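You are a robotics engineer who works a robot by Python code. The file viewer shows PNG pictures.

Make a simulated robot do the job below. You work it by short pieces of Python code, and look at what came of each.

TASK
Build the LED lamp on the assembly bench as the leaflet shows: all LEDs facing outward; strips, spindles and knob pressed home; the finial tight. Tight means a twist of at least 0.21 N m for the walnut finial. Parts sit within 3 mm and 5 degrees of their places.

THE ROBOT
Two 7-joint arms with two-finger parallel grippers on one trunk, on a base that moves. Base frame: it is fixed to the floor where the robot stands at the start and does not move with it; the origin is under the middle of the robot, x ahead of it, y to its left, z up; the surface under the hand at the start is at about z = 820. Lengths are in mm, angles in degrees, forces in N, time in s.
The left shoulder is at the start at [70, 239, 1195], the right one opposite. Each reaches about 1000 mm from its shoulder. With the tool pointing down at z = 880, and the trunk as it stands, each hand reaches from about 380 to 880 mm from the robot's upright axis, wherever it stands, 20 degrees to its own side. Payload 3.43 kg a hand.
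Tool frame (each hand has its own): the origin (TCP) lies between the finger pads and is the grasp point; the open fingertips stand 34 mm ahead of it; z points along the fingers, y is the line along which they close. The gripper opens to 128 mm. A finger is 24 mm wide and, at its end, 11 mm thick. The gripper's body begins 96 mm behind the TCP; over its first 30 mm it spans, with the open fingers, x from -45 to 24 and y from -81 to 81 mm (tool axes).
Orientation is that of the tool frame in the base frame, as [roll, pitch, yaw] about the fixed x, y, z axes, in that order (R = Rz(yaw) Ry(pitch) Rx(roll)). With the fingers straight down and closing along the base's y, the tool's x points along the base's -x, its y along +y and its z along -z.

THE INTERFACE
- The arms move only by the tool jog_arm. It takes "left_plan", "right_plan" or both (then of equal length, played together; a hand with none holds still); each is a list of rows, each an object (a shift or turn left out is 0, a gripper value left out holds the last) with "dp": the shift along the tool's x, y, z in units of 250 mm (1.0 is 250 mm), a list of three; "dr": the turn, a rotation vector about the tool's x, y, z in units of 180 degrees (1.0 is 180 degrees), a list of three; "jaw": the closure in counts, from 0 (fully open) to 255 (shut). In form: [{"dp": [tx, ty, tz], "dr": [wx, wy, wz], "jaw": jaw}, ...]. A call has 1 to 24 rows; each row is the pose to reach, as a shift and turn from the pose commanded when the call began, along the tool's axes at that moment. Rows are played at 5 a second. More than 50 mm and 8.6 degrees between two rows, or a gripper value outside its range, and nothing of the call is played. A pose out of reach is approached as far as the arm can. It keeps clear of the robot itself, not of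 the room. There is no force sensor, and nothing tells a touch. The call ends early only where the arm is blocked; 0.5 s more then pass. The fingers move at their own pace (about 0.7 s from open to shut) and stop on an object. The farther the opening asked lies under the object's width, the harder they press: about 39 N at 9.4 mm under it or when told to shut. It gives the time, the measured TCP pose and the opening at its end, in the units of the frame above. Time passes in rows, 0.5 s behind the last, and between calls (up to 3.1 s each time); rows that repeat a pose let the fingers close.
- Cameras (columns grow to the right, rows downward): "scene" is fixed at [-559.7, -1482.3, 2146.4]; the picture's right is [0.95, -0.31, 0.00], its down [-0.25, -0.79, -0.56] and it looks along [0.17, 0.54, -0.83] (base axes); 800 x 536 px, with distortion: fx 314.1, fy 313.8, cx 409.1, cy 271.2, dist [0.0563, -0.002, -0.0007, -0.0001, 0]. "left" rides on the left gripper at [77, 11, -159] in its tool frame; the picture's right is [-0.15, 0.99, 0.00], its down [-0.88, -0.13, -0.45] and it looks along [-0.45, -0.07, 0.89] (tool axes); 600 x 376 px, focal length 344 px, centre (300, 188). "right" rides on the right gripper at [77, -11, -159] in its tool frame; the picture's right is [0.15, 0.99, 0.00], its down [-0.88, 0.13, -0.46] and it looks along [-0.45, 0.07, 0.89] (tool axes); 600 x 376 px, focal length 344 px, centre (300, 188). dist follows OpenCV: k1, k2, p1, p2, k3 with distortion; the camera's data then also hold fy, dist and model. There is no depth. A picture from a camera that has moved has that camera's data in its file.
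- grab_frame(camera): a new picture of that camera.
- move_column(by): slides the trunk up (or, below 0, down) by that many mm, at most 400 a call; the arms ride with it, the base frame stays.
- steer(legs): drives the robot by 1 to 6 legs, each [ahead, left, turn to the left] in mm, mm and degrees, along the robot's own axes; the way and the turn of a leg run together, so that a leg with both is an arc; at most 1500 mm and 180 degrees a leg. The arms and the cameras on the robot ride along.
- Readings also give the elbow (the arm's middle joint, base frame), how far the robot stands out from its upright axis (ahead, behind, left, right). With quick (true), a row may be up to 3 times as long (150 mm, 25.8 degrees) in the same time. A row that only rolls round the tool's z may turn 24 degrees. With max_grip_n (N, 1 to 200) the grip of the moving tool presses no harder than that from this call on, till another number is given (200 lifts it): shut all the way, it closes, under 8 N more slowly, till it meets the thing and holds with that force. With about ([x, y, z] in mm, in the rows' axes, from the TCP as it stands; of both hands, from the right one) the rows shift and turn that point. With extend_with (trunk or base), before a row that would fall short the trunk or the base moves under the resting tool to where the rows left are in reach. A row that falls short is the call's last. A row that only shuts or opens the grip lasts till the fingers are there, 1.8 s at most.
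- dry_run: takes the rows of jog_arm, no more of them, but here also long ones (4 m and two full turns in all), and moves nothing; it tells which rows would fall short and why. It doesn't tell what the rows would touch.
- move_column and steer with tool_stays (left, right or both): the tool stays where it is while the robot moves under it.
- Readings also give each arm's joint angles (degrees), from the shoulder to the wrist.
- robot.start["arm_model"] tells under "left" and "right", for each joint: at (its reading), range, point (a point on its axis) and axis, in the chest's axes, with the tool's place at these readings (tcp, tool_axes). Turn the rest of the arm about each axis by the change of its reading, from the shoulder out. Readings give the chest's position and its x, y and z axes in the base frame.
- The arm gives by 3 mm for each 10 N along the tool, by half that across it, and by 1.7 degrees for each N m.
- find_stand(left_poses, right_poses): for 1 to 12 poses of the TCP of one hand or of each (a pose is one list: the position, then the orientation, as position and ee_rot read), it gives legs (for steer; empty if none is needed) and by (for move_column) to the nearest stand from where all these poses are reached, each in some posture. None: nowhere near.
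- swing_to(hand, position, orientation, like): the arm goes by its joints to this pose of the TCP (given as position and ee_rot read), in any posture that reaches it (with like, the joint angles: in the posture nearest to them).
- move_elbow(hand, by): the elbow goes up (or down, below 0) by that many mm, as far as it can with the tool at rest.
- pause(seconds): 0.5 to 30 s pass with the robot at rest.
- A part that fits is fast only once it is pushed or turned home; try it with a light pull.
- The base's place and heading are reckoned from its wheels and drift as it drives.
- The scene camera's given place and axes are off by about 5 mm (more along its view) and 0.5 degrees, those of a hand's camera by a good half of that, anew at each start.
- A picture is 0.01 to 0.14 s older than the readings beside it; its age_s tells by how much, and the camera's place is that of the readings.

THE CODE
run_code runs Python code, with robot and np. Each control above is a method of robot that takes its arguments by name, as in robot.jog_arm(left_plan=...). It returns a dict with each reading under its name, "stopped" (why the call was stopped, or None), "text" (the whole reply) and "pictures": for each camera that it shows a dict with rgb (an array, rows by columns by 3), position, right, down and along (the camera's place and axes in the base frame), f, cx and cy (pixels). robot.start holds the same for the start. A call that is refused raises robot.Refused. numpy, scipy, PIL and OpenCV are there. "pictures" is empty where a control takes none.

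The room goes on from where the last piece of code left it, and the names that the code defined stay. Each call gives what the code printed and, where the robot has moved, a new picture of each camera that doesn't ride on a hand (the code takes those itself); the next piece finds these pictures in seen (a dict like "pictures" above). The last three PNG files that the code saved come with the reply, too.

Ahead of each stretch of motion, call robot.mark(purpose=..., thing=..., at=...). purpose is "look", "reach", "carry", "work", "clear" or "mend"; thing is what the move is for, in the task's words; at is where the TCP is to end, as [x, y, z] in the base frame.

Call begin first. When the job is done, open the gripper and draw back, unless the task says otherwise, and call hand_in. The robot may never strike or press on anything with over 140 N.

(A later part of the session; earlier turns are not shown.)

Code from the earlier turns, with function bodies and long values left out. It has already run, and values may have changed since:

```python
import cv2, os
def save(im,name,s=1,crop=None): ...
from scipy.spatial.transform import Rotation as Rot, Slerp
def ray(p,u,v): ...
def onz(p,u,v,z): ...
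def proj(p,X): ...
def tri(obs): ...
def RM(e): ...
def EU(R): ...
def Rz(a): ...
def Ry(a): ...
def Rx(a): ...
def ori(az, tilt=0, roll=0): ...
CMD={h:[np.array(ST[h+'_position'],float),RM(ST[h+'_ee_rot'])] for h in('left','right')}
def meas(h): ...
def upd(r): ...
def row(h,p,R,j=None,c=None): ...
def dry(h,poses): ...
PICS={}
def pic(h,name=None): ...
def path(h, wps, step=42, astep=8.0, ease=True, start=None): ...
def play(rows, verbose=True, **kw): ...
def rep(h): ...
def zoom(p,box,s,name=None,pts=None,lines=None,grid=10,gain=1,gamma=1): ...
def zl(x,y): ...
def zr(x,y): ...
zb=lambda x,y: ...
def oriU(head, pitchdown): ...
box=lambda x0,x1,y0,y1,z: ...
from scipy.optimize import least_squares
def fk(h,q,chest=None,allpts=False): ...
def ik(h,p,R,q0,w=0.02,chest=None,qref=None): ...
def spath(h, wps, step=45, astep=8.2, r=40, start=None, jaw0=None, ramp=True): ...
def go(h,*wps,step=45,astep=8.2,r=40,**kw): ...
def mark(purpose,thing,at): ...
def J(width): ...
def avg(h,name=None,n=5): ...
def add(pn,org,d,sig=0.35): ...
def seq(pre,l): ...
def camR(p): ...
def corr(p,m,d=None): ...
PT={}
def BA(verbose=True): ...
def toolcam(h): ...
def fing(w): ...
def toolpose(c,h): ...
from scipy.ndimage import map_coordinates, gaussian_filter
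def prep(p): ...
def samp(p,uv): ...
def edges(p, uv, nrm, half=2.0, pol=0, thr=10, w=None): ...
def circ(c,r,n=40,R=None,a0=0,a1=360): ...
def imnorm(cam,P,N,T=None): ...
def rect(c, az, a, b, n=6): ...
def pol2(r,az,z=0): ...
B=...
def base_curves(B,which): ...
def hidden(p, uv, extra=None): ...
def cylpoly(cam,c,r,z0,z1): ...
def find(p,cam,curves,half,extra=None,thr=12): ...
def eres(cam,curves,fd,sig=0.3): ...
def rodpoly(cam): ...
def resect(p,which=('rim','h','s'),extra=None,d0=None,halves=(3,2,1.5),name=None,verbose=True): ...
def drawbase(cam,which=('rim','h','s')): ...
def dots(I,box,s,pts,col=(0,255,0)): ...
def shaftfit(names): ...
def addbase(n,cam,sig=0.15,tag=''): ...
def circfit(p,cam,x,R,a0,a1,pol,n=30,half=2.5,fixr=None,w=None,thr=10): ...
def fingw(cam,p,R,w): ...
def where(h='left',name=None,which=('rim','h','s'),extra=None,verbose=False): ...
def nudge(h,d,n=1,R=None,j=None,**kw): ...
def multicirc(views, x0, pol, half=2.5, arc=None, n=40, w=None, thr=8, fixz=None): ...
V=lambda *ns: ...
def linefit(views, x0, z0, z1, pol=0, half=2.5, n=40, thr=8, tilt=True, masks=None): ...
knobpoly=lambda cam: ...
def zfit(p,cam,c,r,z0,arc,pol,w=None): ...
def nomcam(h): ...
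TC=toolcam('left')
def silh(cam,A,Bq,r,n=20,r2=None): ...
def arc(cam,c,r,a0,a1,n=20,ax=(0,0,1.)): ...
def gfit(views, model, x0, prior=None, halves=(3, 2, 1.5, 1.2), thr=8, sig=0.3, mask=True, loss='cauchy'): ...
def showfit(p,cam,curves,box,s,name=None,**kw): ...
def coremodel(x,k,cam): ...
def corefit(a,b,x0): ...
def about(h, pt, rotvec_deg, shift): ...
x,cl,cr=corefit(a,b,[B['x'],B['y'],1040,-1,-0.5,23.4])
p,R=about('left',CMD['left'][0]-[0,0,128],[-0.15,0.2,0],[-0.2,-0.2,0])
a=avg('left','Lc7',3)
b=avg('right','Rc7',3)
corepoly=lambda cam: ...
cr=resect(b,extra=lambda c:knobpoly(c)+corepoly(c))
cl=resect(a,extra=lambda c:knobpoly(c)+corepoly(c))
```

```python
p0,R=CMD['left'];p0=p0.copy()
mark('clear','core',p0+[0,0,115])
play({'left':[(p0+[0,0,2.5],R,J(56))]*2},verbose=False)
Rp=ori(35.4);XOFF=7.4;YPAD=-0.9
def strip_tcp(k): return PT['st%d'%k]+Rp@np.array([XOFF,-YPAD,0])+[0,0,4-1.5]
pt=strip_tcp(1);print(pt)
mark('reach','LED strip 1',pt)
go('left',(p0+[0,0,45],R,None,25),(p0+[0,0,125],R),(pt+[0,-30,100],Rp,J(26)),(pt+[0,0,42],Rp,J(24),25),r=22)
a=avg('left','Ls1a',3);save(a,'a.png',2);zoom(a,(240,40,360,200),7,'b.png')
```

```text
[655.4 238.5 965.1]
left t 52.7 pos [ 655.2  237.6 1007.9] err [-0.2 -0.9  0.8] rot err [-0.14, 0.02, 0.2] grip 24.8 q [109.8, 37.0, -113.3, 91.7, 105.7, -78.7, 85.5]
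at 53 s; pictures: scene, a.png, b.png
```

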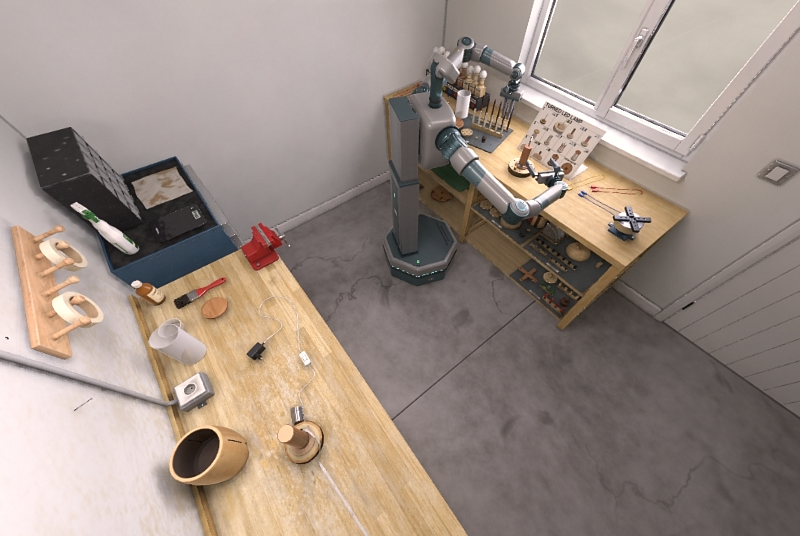

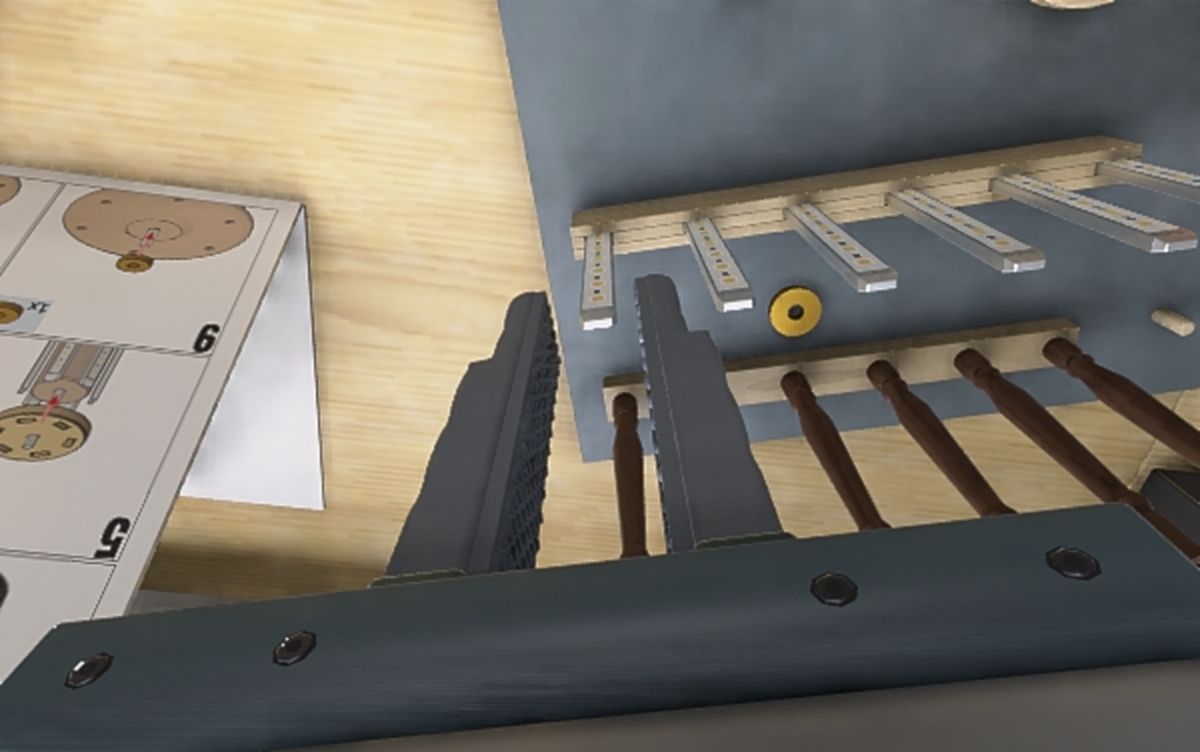

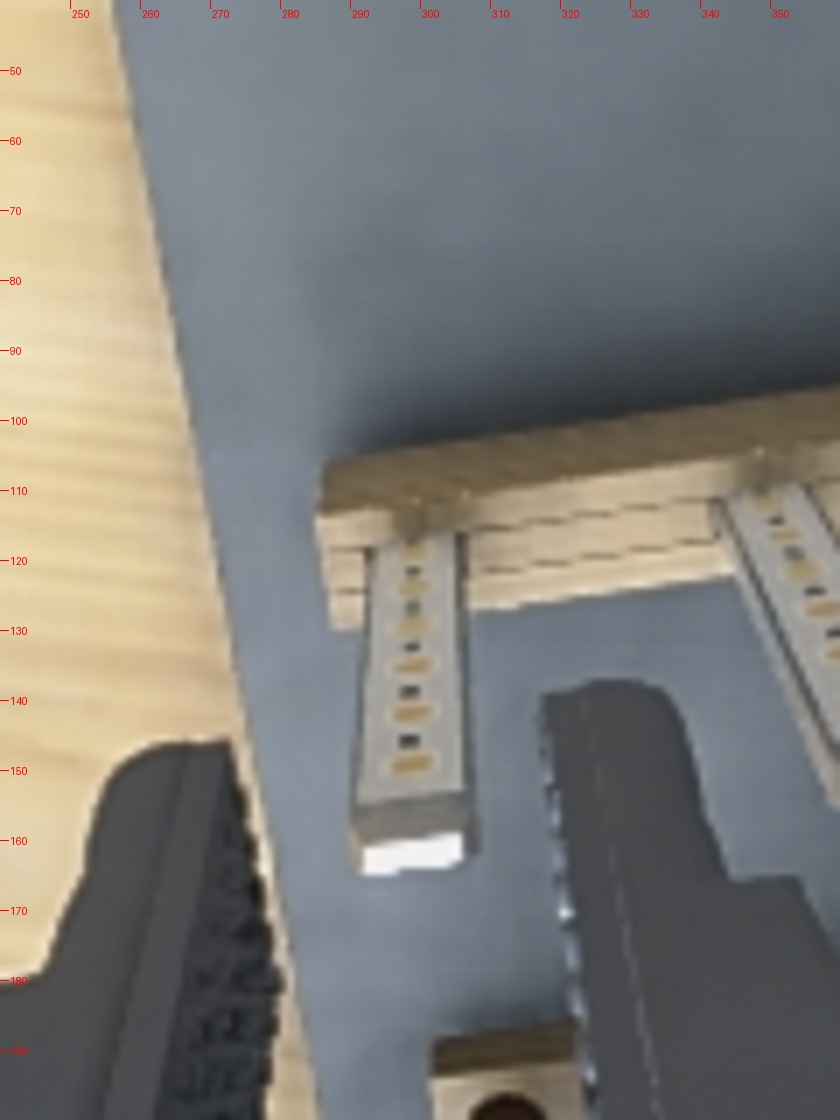

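```python
def striptop(a,zt,guess=None):
    # bright top face of the strip between the fingers -> place in the tool frame
    u,v=proj(TC,[-XOFF,YPAD,zt] if guess is None else guess);g=a['rgb'].astype(float).min(2)
    x0,y0=int(u)-12,int(v)-9;W=g[y0:y0+19,x0:x0+25];thr=0.5*(W.max()+np.percentile(W,60))
    n,lab,stt,cen=cv2.connectedComponentsWithStats((W>thr).astype(np.uint8));k=1+stt[1:,4].argmax()
    w=np.clip(W-thr+15,0,30)*cv2.dilate((lab==k).astype(np.uint8),np.ones((3,3),np.uint8));yy,xx=np.mgrid[:19,:25]
    uv=(x0+.5+(w*xx).sum()/w.sum(),y0+.5+(w*yy).sum()/w.sum());return onz(TC,*uv,zt),uv,stt[k]
X,uv,stt=striptop(PICS['Ls1a'],46);print(X,uv,stt)
d=Rp@np.array([X[0]+XOFF,X[1]-YPAD,42]);pt=CMD['left'][0]+d;print(pt)
go('left',(pt,Rp,J(21),22))
a=avg('left','Ls1b',3)
play({'left':[(pt,Rp,255)]})
b=avg('left','Ls1c',3)
I=np.hstack([np.array(zoom(a,(255,100,345,220),8)),np.array(zoom(b,(255,100,345,220),8))]);save(I,'a.png')
```

```text
[-6.5 -1.2 46. ] (np.float64(299.0602797202797), np.float64(162.10727272727271)) [ 5  5 14  6 59]
[654.8 237.7 965.1]
left t 54.5 pos [655.5 236.4 964.9] err [ 0.7 -1.3 -0.2] rot err [-0.12, 0.16, 0.2] grip 20.9 q [106.1, 37.0, -113.9, 92.3, 102.6, -75.7, 86.6]
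left t 55.0 pos [655.  236.2 964.9] err [ 0.2 -1.5 -0.2] rot err [0.24, 0.17, 0.2] grip 11.0 q [106.1, 37.0, -113.9, 92.5, 102.5, -75.7, 86.8]
at 55 s; pictures: scene, a.png
```

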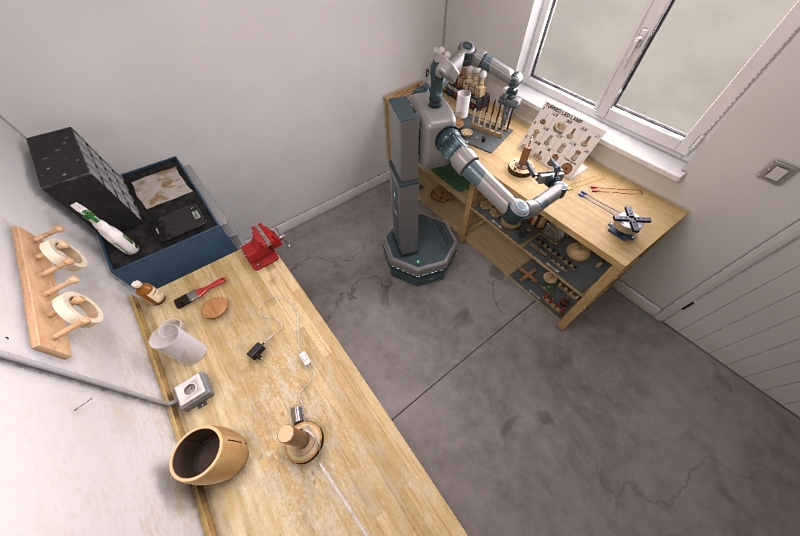

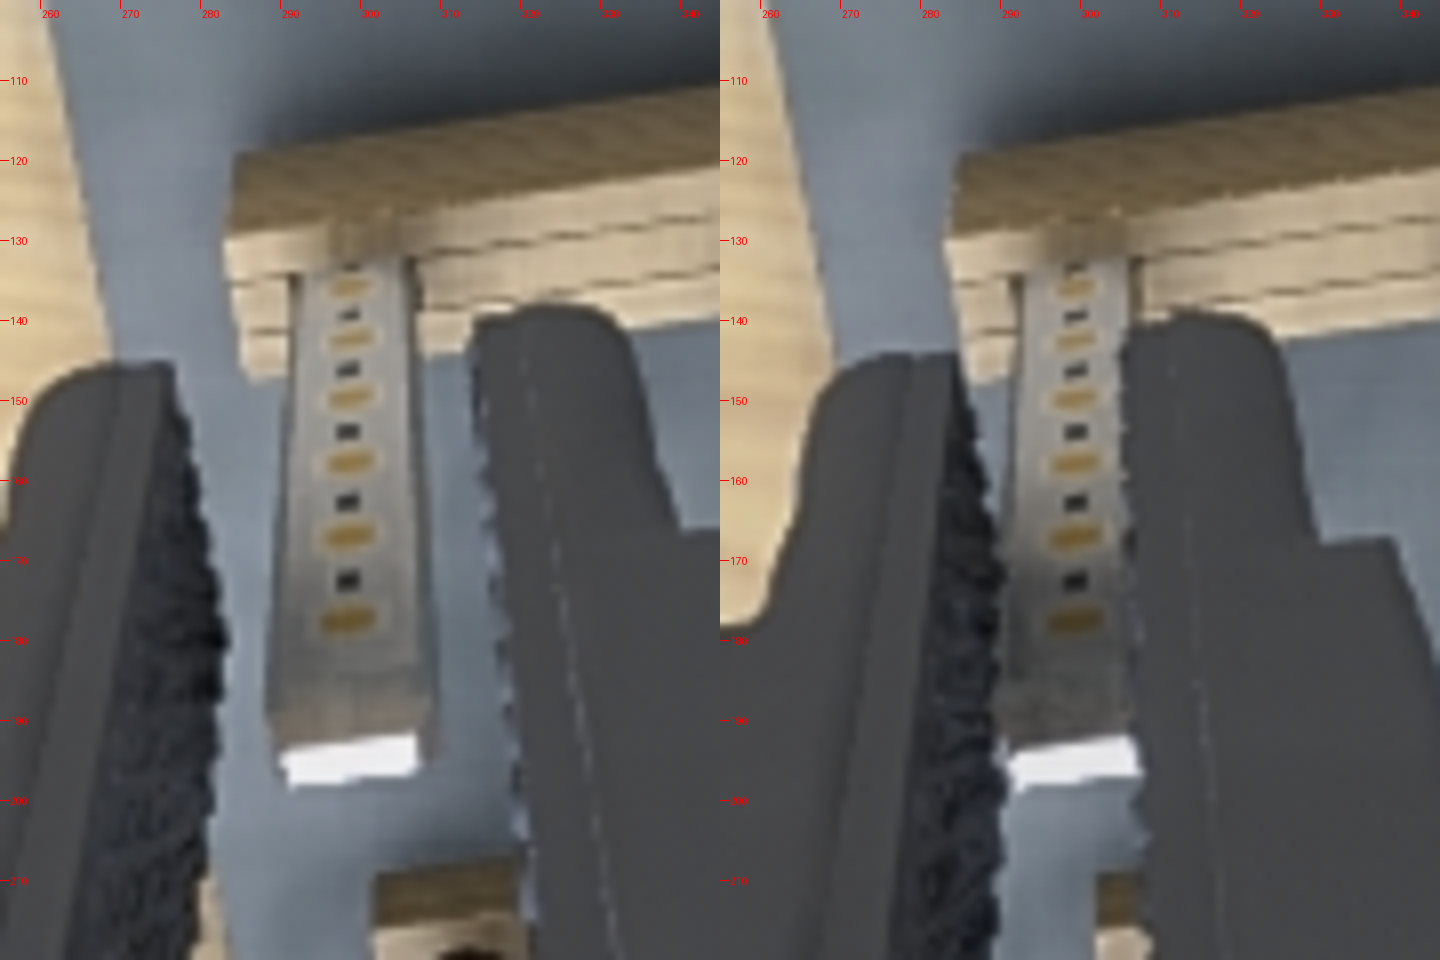

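```python
BC=lambda: np.array([B['x'],B['y'],0.])
LTIP=138.
def sock_tcp(az,head,dr,ztip,tip=None):
    R=ori(head);tip=np.array([-XOFF,YPAD,LTIP]) if tip is None else tip
    return BC()+pol2(B['Rs']+dr,az,ztip)-R@tip-EOFF,R
EOFF=np.array([0,0.8,1.5])   # seen minus commanded near the lamp
def headpath(pts,h0,h1,jaws=None,steps=None,turn=None):
    # positions with heading spread along the way (turn: weights per segment)
    P=[CMD['left'][0]]+[np.array(p,float) for p in pts];L=np.array([np.linalg.norm(P[i+1]-P[i]) for i in range(len(pts))])
    w=L*(np.array(turn) if turn is not None else 1);c=np.cumsum(w)/w.sum();hs=np.r_[h0,h0+(h1-h0)*c];out=[]
    for i in range(len(pts)):
        n=int(abs(hs[i+1]-hs[i])//120)+1
        for k in range(1,n+1):
            out.append((P[i]+(P[i+1]-P[i])*k/n,ori(hs[i]+(hs[i+1]-hs[i])*k/n),jaws[i] if jaws and k==n else None,steps[i] if steps else None))
    return out
p1,R=sock_tcp(199,19,2,867.4+14)
p0=CMD['left'][0].copy()
mark('carry','LED strip 1',sock_tcp(199,19,0,858)[0])
pts=[p0+[0,0,45],p0+[0,0,85],BC()+pol2(80,165,1045),p1+pol2(22,199,14),p1]
go('left',*headpath(pts,35.4,19,steps=[18,35,45,35,15],turn=[0,0,1,1,0]),r=25)
a=avg('left','Ls1d');b=avg('right','Rs1d')
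zoom(a,(255,75,345,205),10,'a.png');zoom(b,(225,130,305,230),12,'b.png');save(b,'c.png',2)
```

```text
left t 59.2 pos [ 598.7 -108.8 1019. ] err [-1.7 -0.7  1.1] rot err [0.09, 0.03, 0.2] grip 11.0 q [107.4, -0.1, -105.7, 79.8, 110.2, -78.2, 94.5]
at 59 s; pictures: scene, a.png, b.png, c.png
```

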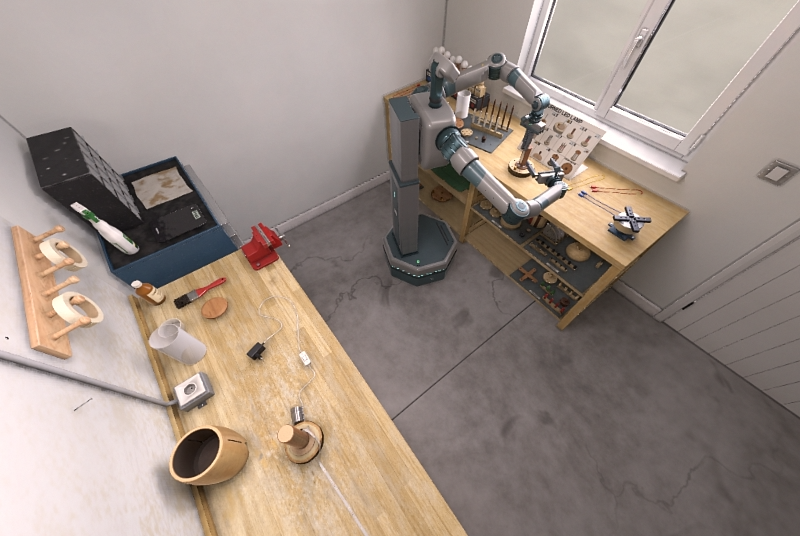

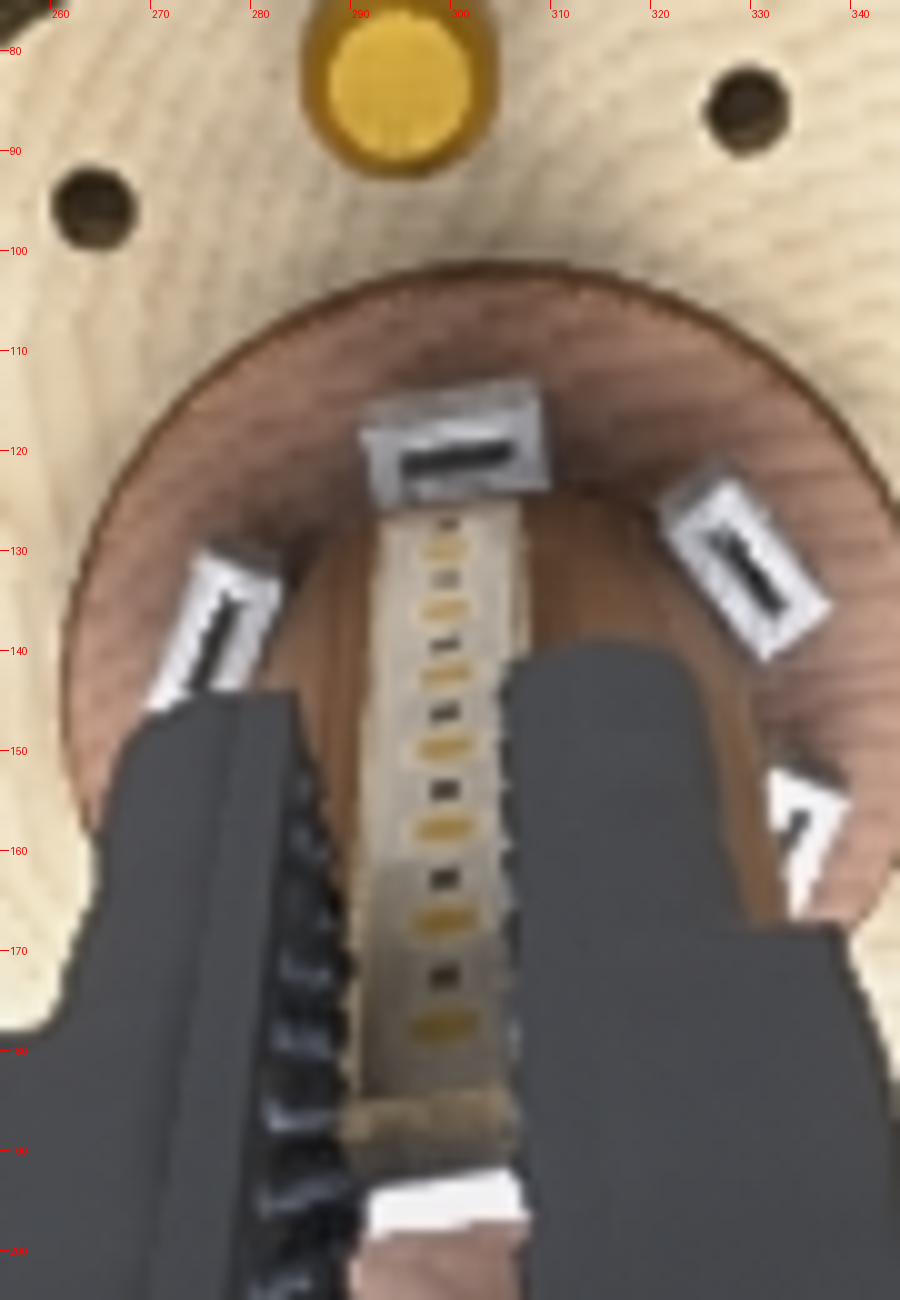

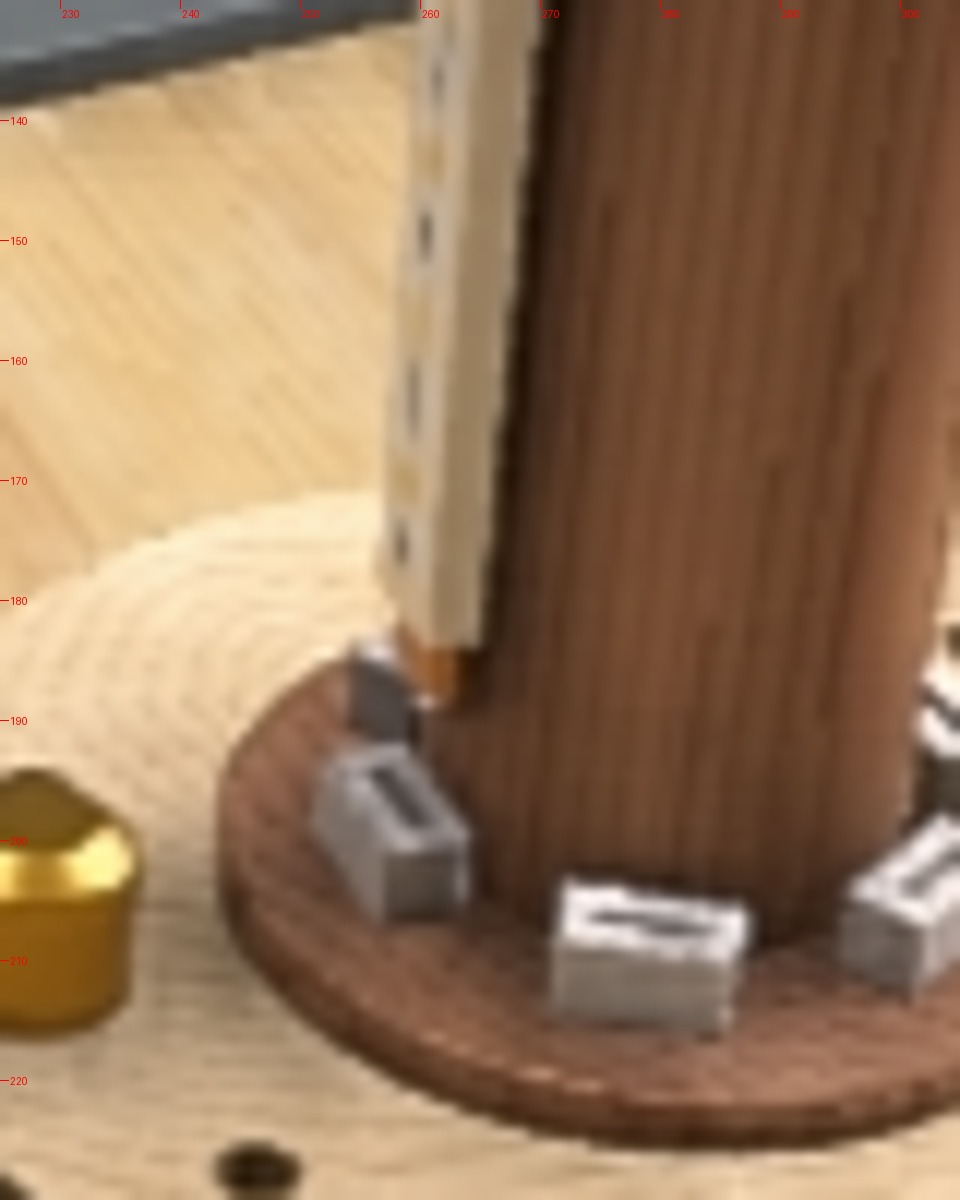

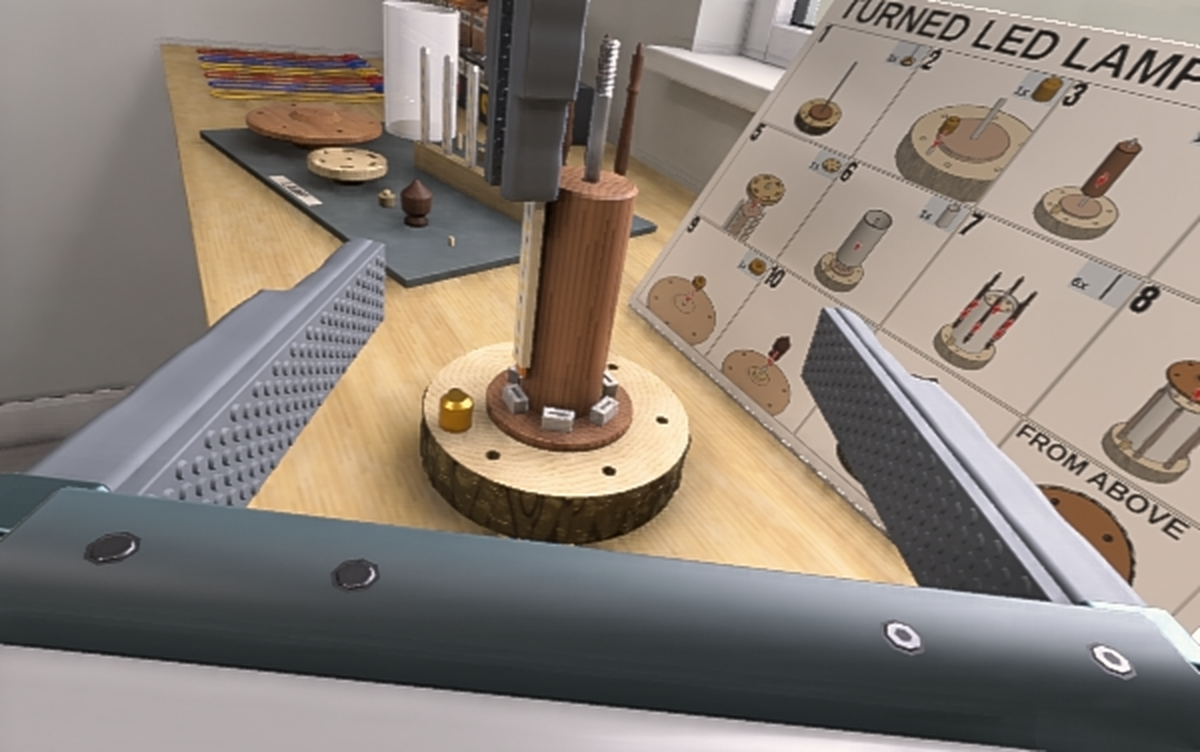

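```python
def blob(p,uv,rx,ry,kind):
    F=p['rgb'].astype(float);G={'y':(F[:,:,0]+F[:,:,1])/2-F[:,:,2],'d':-F.mean(2)}[kind]
    if kind=='y': G=G/(F.mean(2)+20)*150
    u,v=uv
    for it in range(4):
        xs=np.linspace(-rx,rx,25);ys=np.linspace(-ry,ry,17);X,Y=np.meshgrid(xs,ys)
        W=map_coordinates(G,[v+Y-.5,u+X-.5],order=1);lo=np.percentile(W,35);W=np.clip(W-(lo+0.35*(W.max()-lo)),0,None)
        u+=(W*X).sum()/W.sum();v+=(W*Y).sum()/W.sum()
    return np.array([u,v])
def Lmask(az,ztop=1000): return lambda cam:knobpoly(cam)+corepoly(cam)+[cylpoly(cam,BC()+pol2(B['Rs'],z_),8,868,ztop) for z_ in az]
a=PICS['Ls1d'];b=PICS['Rs1d']
cl=resect(a,extra=lambda c:knobpoly(c)+[cylpoly(c,BC(),24,870,990),cylpoly(c,BC()+pol2(29,199),7,890,1020)],name='eLs1d')
cr=resect(b,extra=lambda c:knobpoly(c)+corepoly(c)+[cylpoly(c,BC()+pol2(30,199),8,880,1020)],name='eRs1d')
print(toolpose(cl,'left')[0]-CMD['left'][0])
led=[blob(a,(299.5,v),4.5,2.2 if v<150 else 3,'y') for v in(130,136,142.5,149.7,158,167,177.7)];print(np.round(led,2).tolist())
res=[blob(a,(299.5,v),3,1.8,'d') for v in(127.3,133,139.3,146.2,154,163,172.5)];print(np.round(res,2).tolist())
def sframe(x):
    # x: bottom centre of body (3), lean x,y (deg), azimuth of the LED face (deg)
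    R=Rot.from_rotvec(np.radians([-x[4],x[3],0])).as_matrix()@Rz(x[5]);return np.array(x[:3]),R
def seg(o,R,p0,p1,N,n):
    t=np.linspace(0,1,n)[:,None];P=np.array(p0)+t*(np.array(p1,float)-p0);T=np.array(p1,float)-p0;T/=np.linalg.norm(T)
    return o+P@R.T,np.tile(R@np.array(N,float),(n,1)),np.tile(R@T,(n,1))
def smodel(x,k,cam):
    o,R=sframe(x);t,w=x[6]/2,x[7]/2
    if k==0: return [(*seg(o,R,(t,-w,4),(t,-w,85),(0,-1,0),20),0),(*seg(o,R,(t,w,4),(t,w,40),(0,1,0),10),0),(*seg(o,R,(t,-w+1.5,0),(t,w-1.5,0),(0,0,-1),6),0,[.5,0,-.5])]
    return [(*seg(o,R,(t,-w,3),(t,-w,90),(1,0,0),30),0),(*seg(o,R,(-t,w,3),(-t,w,90),(-1,0,0),30),-1),(*seg(o,R,(t,w,3),(t,w,90),(1,0,0),30),1),(*seg(o,R,(t-1,w,0),(-t+1,w,0),(0,0,-1),4),-1)]
p,R=toolpose(cl,'left');x0=np.r_[p+R@[-7.4,-.9,131],0,0,199,5,11.5];print(x0)
x,info=gfit([(a,cl),(b,cr)],smodel,x0,prior=lambda x:[(x[5]-199)*2],halves=(2.5,1.5,1.2,1.2),mask=False,thr=5)
print(x.round(2).tolist(),info)
showfit(a,cl,smodel(x,0,cl),(275,105,325,205),10,'a.png');showfit(b,cr,smodel(x,1,cr),(240,95,290,205),10,'b.png')
o,Rq=sframe(x)
def onface(cam,uv,o,Rq,t):
    c,d=ray(cam,*uv);n=Rq[:,0];s=((o+t*n-c)@n)/(d@n);return Rq.T@(c+s*d-o)
print([onface(cl,u,o,Rq,x[6]/2+.3)[1:].round(2).tolist() for u in led]);print([onface(cl,u,o,Rq,x[6]/2+.3)[1:].round(2).tolist() for u in res])
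print('tab tip',onface(cr,(261,188.6),o,Rq,0),onface(cr,(258.5,184),o,Rq,0),'top',onface(cl,striptop(a,4)[1],o,Rq,0))
S=BC()+pol2(B['Rs'],199,B['zs']);print('socket',S,'in socket axes',Rz(199).T@(o-S))
```

```text
resect left [-0.56, 0.83, -0.74, -0.02, -0.1, 0.08] n 208 med 0.18
resect right [0.32, 0.11, -0.22, -0.12, -0.14, 0.0] n 179 med 0.13
[-0.5  0.1  1.4]
[[299.57, 129.97], [299.53, 136.02], [299.8, 142.46], [299.56, 149.81], [299.58, 157.87], [299.39, 167.15], [299.32, 177.66]]
[[297.21, 125.42], [299.75, 132.9], [299.63, 139.51], [299.54, 146.34], [299.51, 154.04], [299.45, 162.95], [299.43, 172.75]]
[ 607.4 -106.5  888.3    0.     0.   199.     5.    11.5]
[610.83, -104.93, 887.14, -1.0, -2.16, 199.19, 5.51, 11.38] [[(19, 0.01), (10, 0.14), (6, -0.64)], [(25, 0.07), (30, -0.01), (30, 0.05), (4, 0.16)]]
[[0.03, 14.67], [-0.53, 31.76], [-1.3, 48.11], [-1.68, 64.57], [-2.24, 80.61], [-2.68, 96.79], [-3.19, 112.78]]
[[2.62, -0.61], [-0.42, 23.25], [-0.92, 40.84], [-1.41, 57.0], [-1.94, 73.21], [-2.47, 89.73], [-3.01, 105.6]]
tab tip [-0.   2.5 -8. ] [ 0.  -4.9 -6.8] top [  0.   -3.5 129.3]
socket [ 609.6 -105.1  867.4] in socket axes [-1.3  0.2 19.7]
at 59 s; pictures: a.png, b.png
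```

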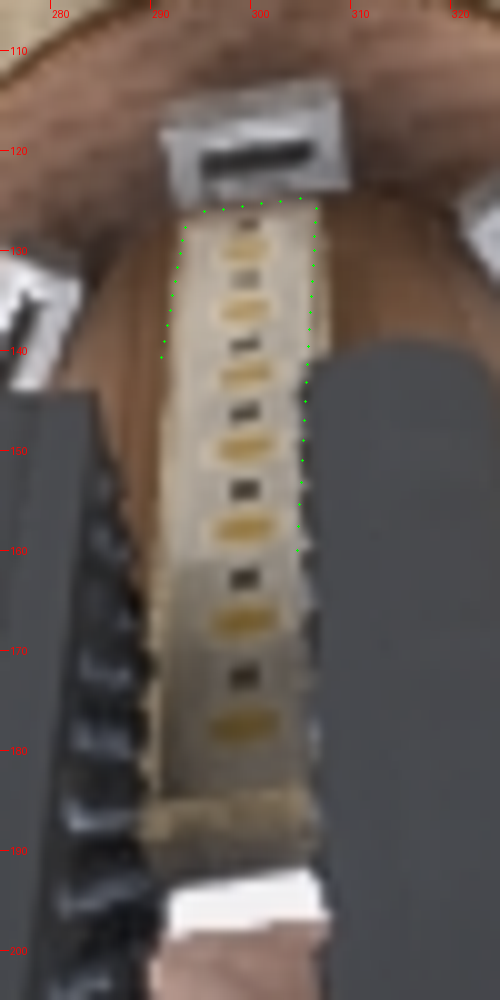

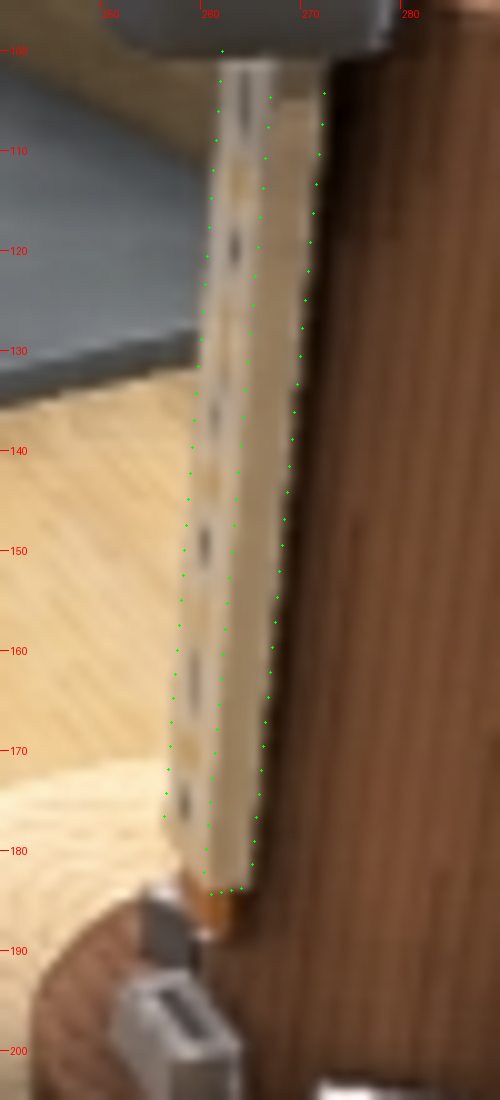

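```python
def gfit(views,model,x0,prior=None,halves=(3,2,1.5,1.2),thr=8,sig=0.3,mask=True,loss='cauchy',cov=False):
    x=np.array(x0,float)
    for half in halves:
        FD=[]
        for k,(p,cam,*ex) in enumerate(views):
            fd=[]
            for P,N,T,pol,*w in model(x,k,cam):
                uv,nr=imnorm(cam,P,N,T);off,ok,g=edges(p,uv,nr,half,pol,thr,w[0] if w else None)
                if mask: ok&=~hidden(p,uv,ex[0] if ex else None)
                fd.append((np.where(ok)[0],(uv+off[:,None]*nr)[ok],nr[ok]))
            FD.append(fd)
        xp=x.copy()
        def f(x):
            r=[((proj(cam,c[0][i])-e)*nr).sum(1)/sig for k,(p,cam,*ex) in enumerate(views) for c,(i,e,nr) in zip(model(x,k,cam),FD[k])]
            return np.concatenate(r+[(x-xp)*0.01]+([np.ravel(prior(x))] if prior else []))
        s=least_squares(f,x,loss=loss);x=s.x
    info=[[(len(i),round(float(np.median(((proj(cam,c[0][i])-e)*nr).sum(1))),2) if len(i) else None) for c,(i,e,nr) in zip(model(x,k,cam),FD[k])] for k,(p,cam,*ex) in enumerate(views)]
    if cov: info.append(np.sqrt(np.diag(np.linalg.pinv(s.jac.T@s.jac))).round(2).tolist())
    return x,info
def smodel(x,k,cam):
    o,R=sframe(x);t,w=x[6]/2,x[7]/2
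    if k==0: return [(*seg(o,R,(t,w,4),(t,w,80),(0,1,0),15),-1),(*seg(o,R,(t,-w,4),(t,-w,35),(0,-1,0),8),-1),(*seg(o,R,(t,-w+1.5,0),(t,w-1.5,0),(0,0,-1),6),-1)]
    return [(*seg(o,R,(t,-w,3),(t,-w,90),(1,0,0),30),0),(*seg(o,R,(-t,w,3),(-t,w,90),(-1,0,0),30),-1),(*seg(o,R,(t,w,3),(t,w,90),(1,0,0),30),1),(*seg(o,R,(t-1,w,0),(-t+1,w,0),(0,0,-1),4),-1)]
resR=np.array([blob(b,uv,1.5,3,'d') for uv in[(258.4,175.5),(259.4,163),(260.4,149.3),(261.4,136),(263.4,119.8)]]);print(resR.round(2).tolist())
def ledpts(x,idx,half=0):
    o,R=sframe(x);return o+np.array([[x[6]/2+0.2,0,x[8]+(i-half*.5)*x[9]] for i in idx])@R.T
def pri(x): return np.r_[(x[5]-199.2)*5,((proj(cl,ledpts(x,range(7)))-led)/.12).ravel(),((proj(cl,ledpts(x,range(1,7),1))-res[1:])/.15).ravel(),((proj(cr,ledpts(x,range(5),1))-resR)/[.3,1]).ravel()]
x,info=gfit([(a,cl),(b,cr)],smodel,np.r_[610.8,-105.3,887.1,-1,-0.3,199.2,5.5,11.5,15,16.3],prior=pri,halves=(1.5,1.2,1.2),mask=False,thr=5,cov=True)
print(x.round(2).tolist(),info);print(pri(x).round(1))
I1=showfit(a,cl,smodel(x,0,cl)+[(ledpts(x,range(7)),)],(275,105,325,205),10);I2=showfit(b,cr,smodel(x,1,cr)+[(ledpts(x,range(6),1),)],(240,95,290,195),10)
save(np.hstack([np.array(I1),np.array(I2)]),'a.png',1.3)
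o,Rq=sframe(x);print('top',onface(cl,striptop(a,4)[1],o,Rq,0),'in socket axes',Rz(199).T@(o-S),'tab',Rz(199).T@(o-8*Rq[:,2]-S))
p,R=toolpose(cl,'left');print('in tool',R.T@(o-p),R.T@(o+128*Rq[:,2]-p))
def tabc(o,R): return [seg(o,R,(.8,-4.5,0),(.8,-4.5,-8),(1,0,0),5),seg(o,R,(.8,4.5,0),(.8,4.5,-8),(1,0,0),5),seg(o,R,(-.8,4.5,0),(-.8,4.5,-8),(1,0,0),5),seg(o,R,(0,-4.5,-8),(0,4.5,-8),(1,0,0),5)]
showfit(b,cr,tabc(o,Rq),(248,172,276,208),30,'b.png')
```

```text
[[258.49, 175.67], [259.5, 162.88], [260.49, 149.44], [261.59, 136.38], [263.51, 119.9]]
[610.81, -105.28, 887.72, -0.88, -0.35, 199.09, 5.4, 11.91, 14.03, 15.85] [[(15, 0.03), (8, -0.2), (5, 0.7)], [(24, 0.07), (30, -0.01), (30, -0.05), (4, -0.11)], [0.11, 0.09, 0.28, 0.1, 0.07, 0.28, 0.11, 0.17, 0.47, 0.1]]
[-0.5  1.7  1.8  1.5  0.  -1.3  0.5  0.2 -0.4 -0.7  0.4  0.2  0.1 -0.   0.5 -0.1  0.9  0.4 -2.2  0.5 -2.   0.2 -2.1  0.1 -3.7 -0.4 -3.3  0.3  0.9
  0.3  0.9  0.6  0.8  0.6 -0.3 -1.9  1.3]
top [  0.    0.2 125.9] in socket axes [-1.1  0.6 20.3] tab [-1.3  0.5 12.3]
in tool [-11.1  -0.8 131.6] [-9.1 -1.   3.6]
at 59 s; pictures: a.png, b.png
```

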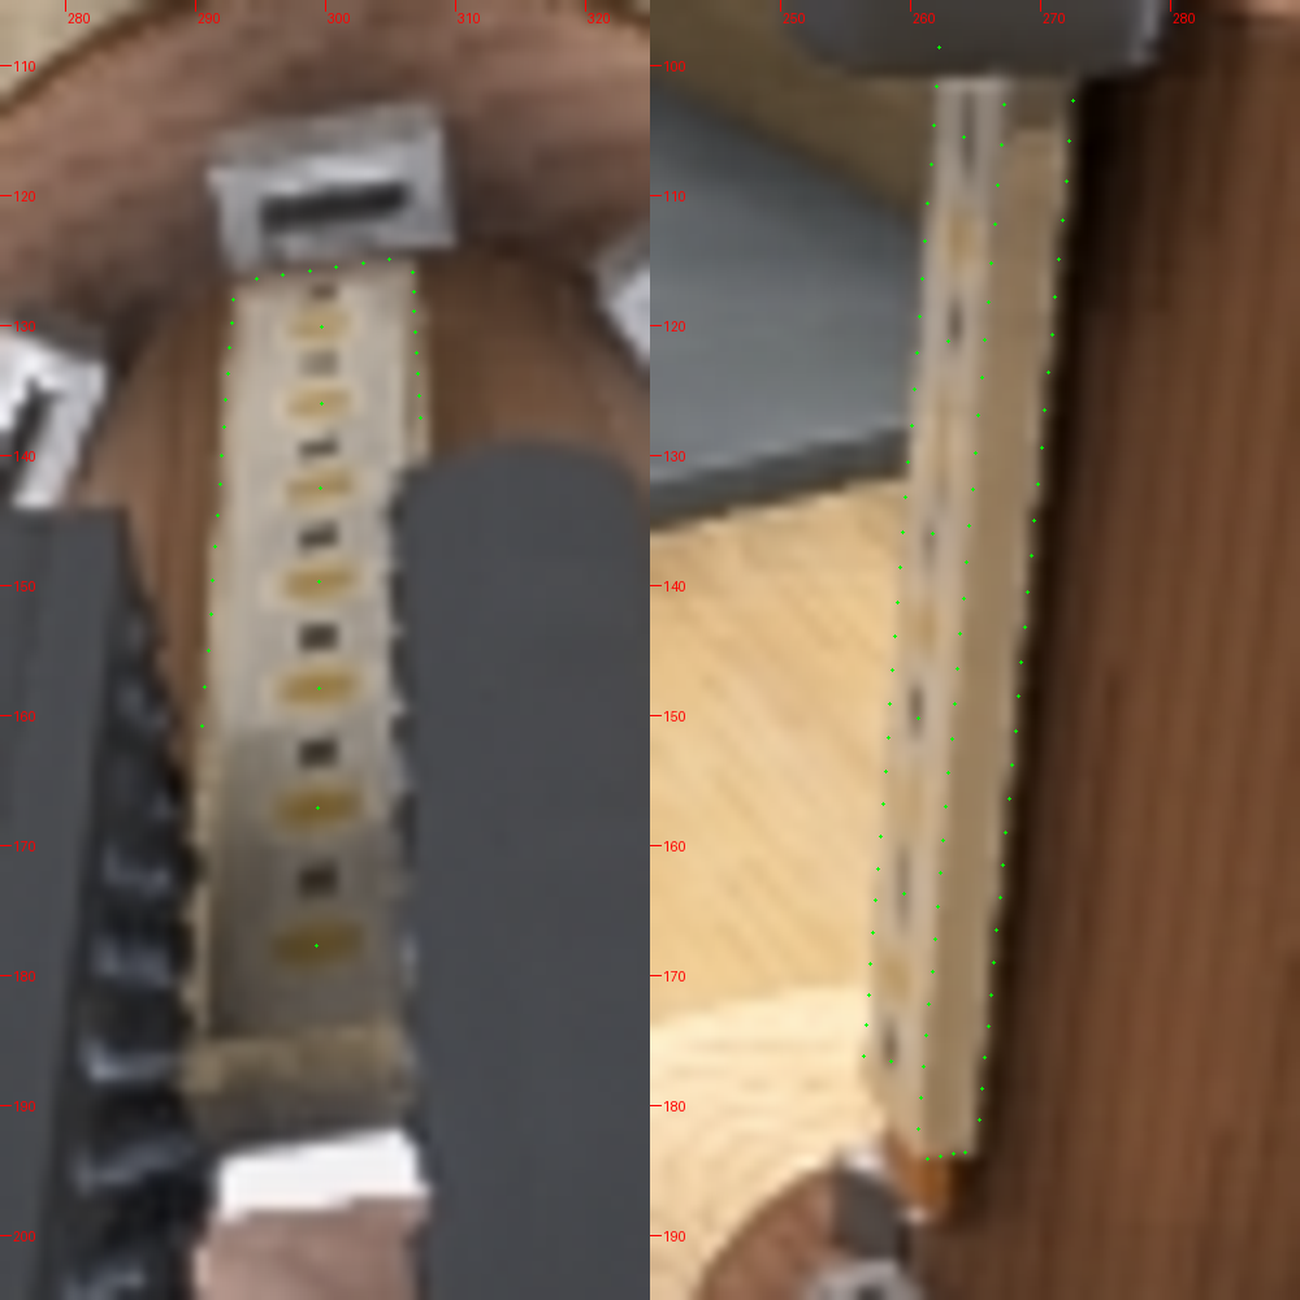

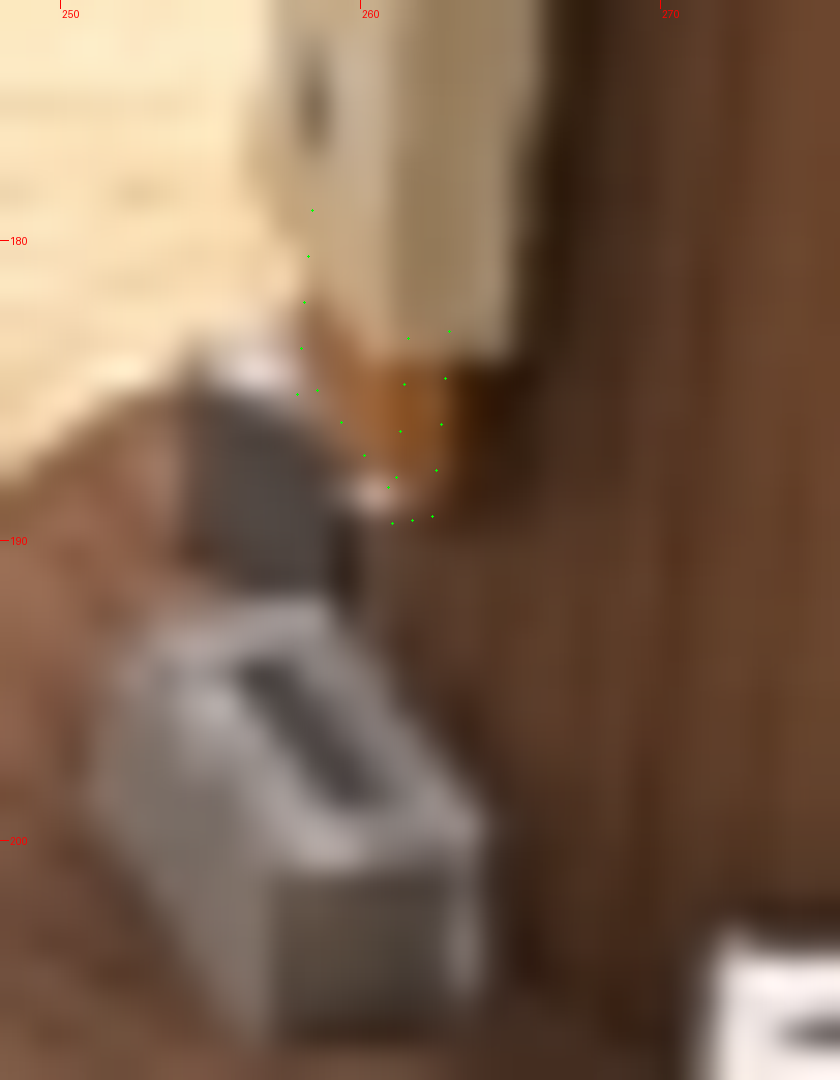

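```python
SP=dict(t=5.4,w=11.9,l0=14.03,pitch=15.85,L=126.5)
def apply_delta(h,ptool_seen,o,Rq,o2,R2,gain_rot=1.0):
    # move the held part from frame (o,Rq) to (o2,R2); returns the new command
    Q=Rot.from_rotvec(Rot.from_matrix(R2@Rq.T).as_rotvec()*gain_rot).as_matrix();p,R=CMD[h]
    return p+(o2+Q@(ptool_seen-o)-ptool_seen),Q@R
def strip_measure(az,xg,name,useR=True,others=(),zsig=None,show=True):
    a=avg('left','L'+name,4);b=avg('right','R'+name,4) if useR else None
    ex=lambda c:knobpoly(c)+[cylpoly(c,BC(),24,868,990),cylpoly(c,xg[:2],7.5,xg[2],xg[2]+130)]+[cylpoly(c,BC()+pol2(B['Rs'],z_),7,868,995) for z_ in others]
    cl=resect(a,extra=ex,verbose=False,name='eL'+name)
    cr=resect(b,extra=lambda c:ex(c)+corepoly(c),verbose=False,name='eR'+name) if useR else None
    return a,b,cl,cr
def full(x6): return np.r_[x6,SP['t'],SP['w'],SP['l0'],SP['pitch']]
def inhand(cl,x):
    p,R=toolpose(cl,'left');o,Rq=sframe(x);return R.T@(o-p),R.T@Rq
def fromhand(cl,ih):
    p,R=toolpose(cl,'left');o=p+R@ih[0];Rq=R@ih[1];z=Rq[:,2]
    return np.r_[o,np.degrees(z[0]),np.degrees(z[1]),np.degrees(np.arctan2(Rq[1,0],Rq[0,0]))%360]
IH=inhand(cl,x)
def sreport(x,az):
    o,Rq=sframe(x);S=BC()+pol2(B['Rs'],az,B['zs']);Z=Rz(az).T
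    e=Z@(o-8*Rq[:,2]-S);print('tab tip [radial, tangential, up]',e.round(2).tolist(),'lean',np.degrees(Z@Rq[:,2])[:2].round(2).tolist(),'yaw',round((x[5]-az+180)%360-180,2));return e
def strip_move(cl,x,az,gap,n=3,rot=1.0,dxy=(0,0)):
    o,Rq=sframe(x);S=BC()+pol2(B['Rs'],az,B['zs'])+Rz(az)@[dxy[0],dxy[1],0]
    p,R=apply_delta('left',toolpose(cl,'left')[0],o-8*Rq[:,2],Rq,S+[0,0,gap],Rz(az),rot)
    p0=CMD['left'][0];d=p-p0;R0_=CMD['left'][1];rv=Rot.from_matrix(R0_.T@R).as_rotvec()
    return [(p0+np.r_[d[:2]*min(1,(k+1)/max(1,n-1)),d[2]*(k+1)/n],R0_@Rot.from_rotvec(rv*min(1,(k+1)/max(1,n-1))).as_matrix(),255) for k in range(n)]
play({'left':strip_move(cl,x,199,2.5)})
xg=x.copy();xg[2]-=10
a,b,cl,cr=strip_measure(199,xg,'s1e')
x1=fromhand(cl,IH);sreport(x1,199)
led=[blob(a,u,4.5,2.2 if u[1]<150 else 3,'y') for u in proj(cl,ledpts(full(x1),range(7)))];print(np.round(led,2).tolist())
def smodelR(x,k,cam): return smodel(full(np.r_[x,x1[3:6]][[0,1,2,3,4,5]] if len(x)==3 else x),1,cam)
def rightcheck(b,cr,x1):
    cv=smodel(full(x1),1,cr);out=[]
    for P,N,T,pol in cv:
        uv,nr=imnorm(cr,P,N,T);off,ok,g=edges(b,uv,nr,1.5,pol,5);h=len(P)//3
        out.append([round(float(np.median(off[s][ok[s]])),2) if ok[s].any() else None for s in(slice(0,h+1),slice(2*h,None))])
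    print('right view edge offsets (low, high)',out)
rightcheck(b,cr,x1)
o,Rq=sframe(x1)
I1=showfit(a,cl,[(ledpts(full(x1),range(7)),)],(280,108,320,150),20);I2=showfit(b,cr,tabc(o,Rq)+smodel(full(x1),1,cr),(240,170,280,212),20)
save(np.hstack([np.array(I1),np.array(I2)]),'a.png')
```

```text
left t 60.1 pos [ 601.2 -106.3 1008.7] err [0.1 0.9 0.5] rot err [0.19, -0.09, 0.09] grip 11.0 q [106.3, 0.1, -105.8, 79.5, 109.9, -77.9, 94.1]
tab tip [radial, tangential, up] [-0.92, -0.9, 3.88] lean [0.21, 0.1] yaw 0.22
[[299.62, 129.95], [299.55, 136.02], [299.77, 142.49], [299.57, 149.83], [299.61, 157.9], [299.36, 167.16], [299.28, 177.66]]
right view edge offsets (low, high) [[-0.15, -0.09], [-0.14, -0.01], [-0.02, 0.26], [0.02, 0.21]]
at 60 s; pictures: scene, a.png
```

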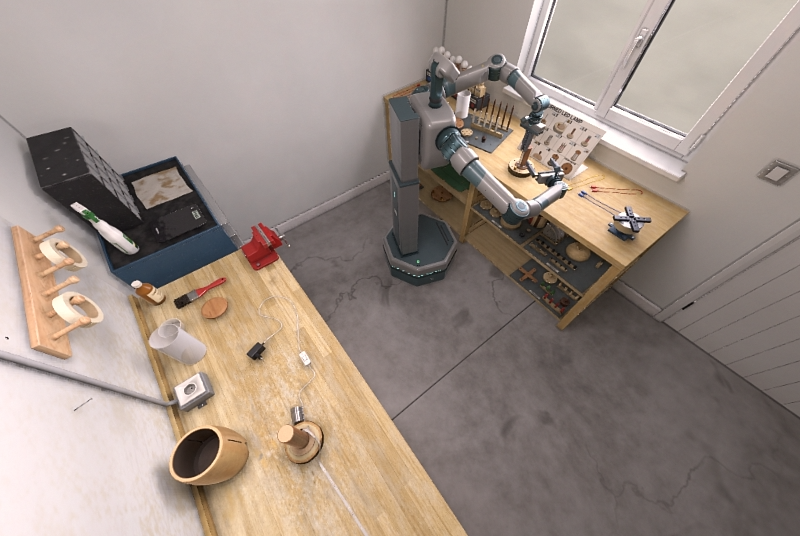

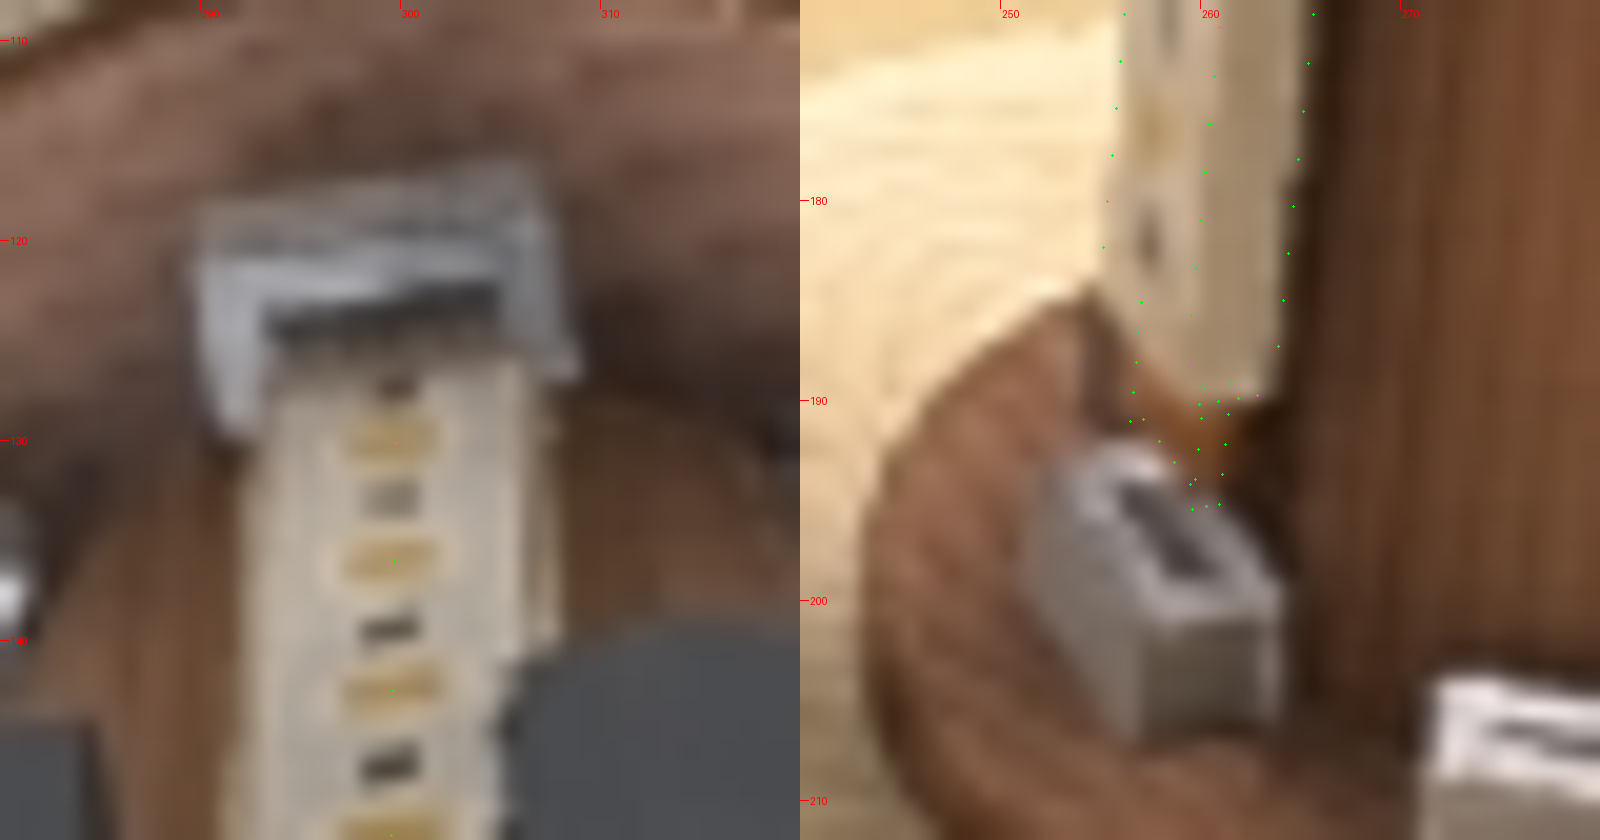

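```python
play({'left':strip_move(cl,x1,199,2.0,n=1,rot=0)})
a,b,cl,cr=strip_measure(199,x1,'s1f')
x1=fromhand(cl,IH);sreport(x1,199);rightcheck(b,cr,x1)
print(toolpose(cl,'left')[0]-CMD['left'][0])
```

```text
left t 60.5 pos [ 600.9 -107.9 1008.2] err [0.3 0.4 1.8] rot err [0.19, -0.09, 0.09] grip 10.3 q [106.2, 0.0, -105.9, 79.4, 109.9, -77.9, 94.1]
tab tip [radial, tangential, up] [-0.47, 0.05, 2.11] lean [0.19, 0.01] yaw 0.15
right view edge offsets (low, high) [[-0.05, -0.13], [-0.09, 0.12], [-0.13, 0.05], [0.05, 0.25]]
[0.1 1.1 2.8]
at 61 s; pictures: scene
```

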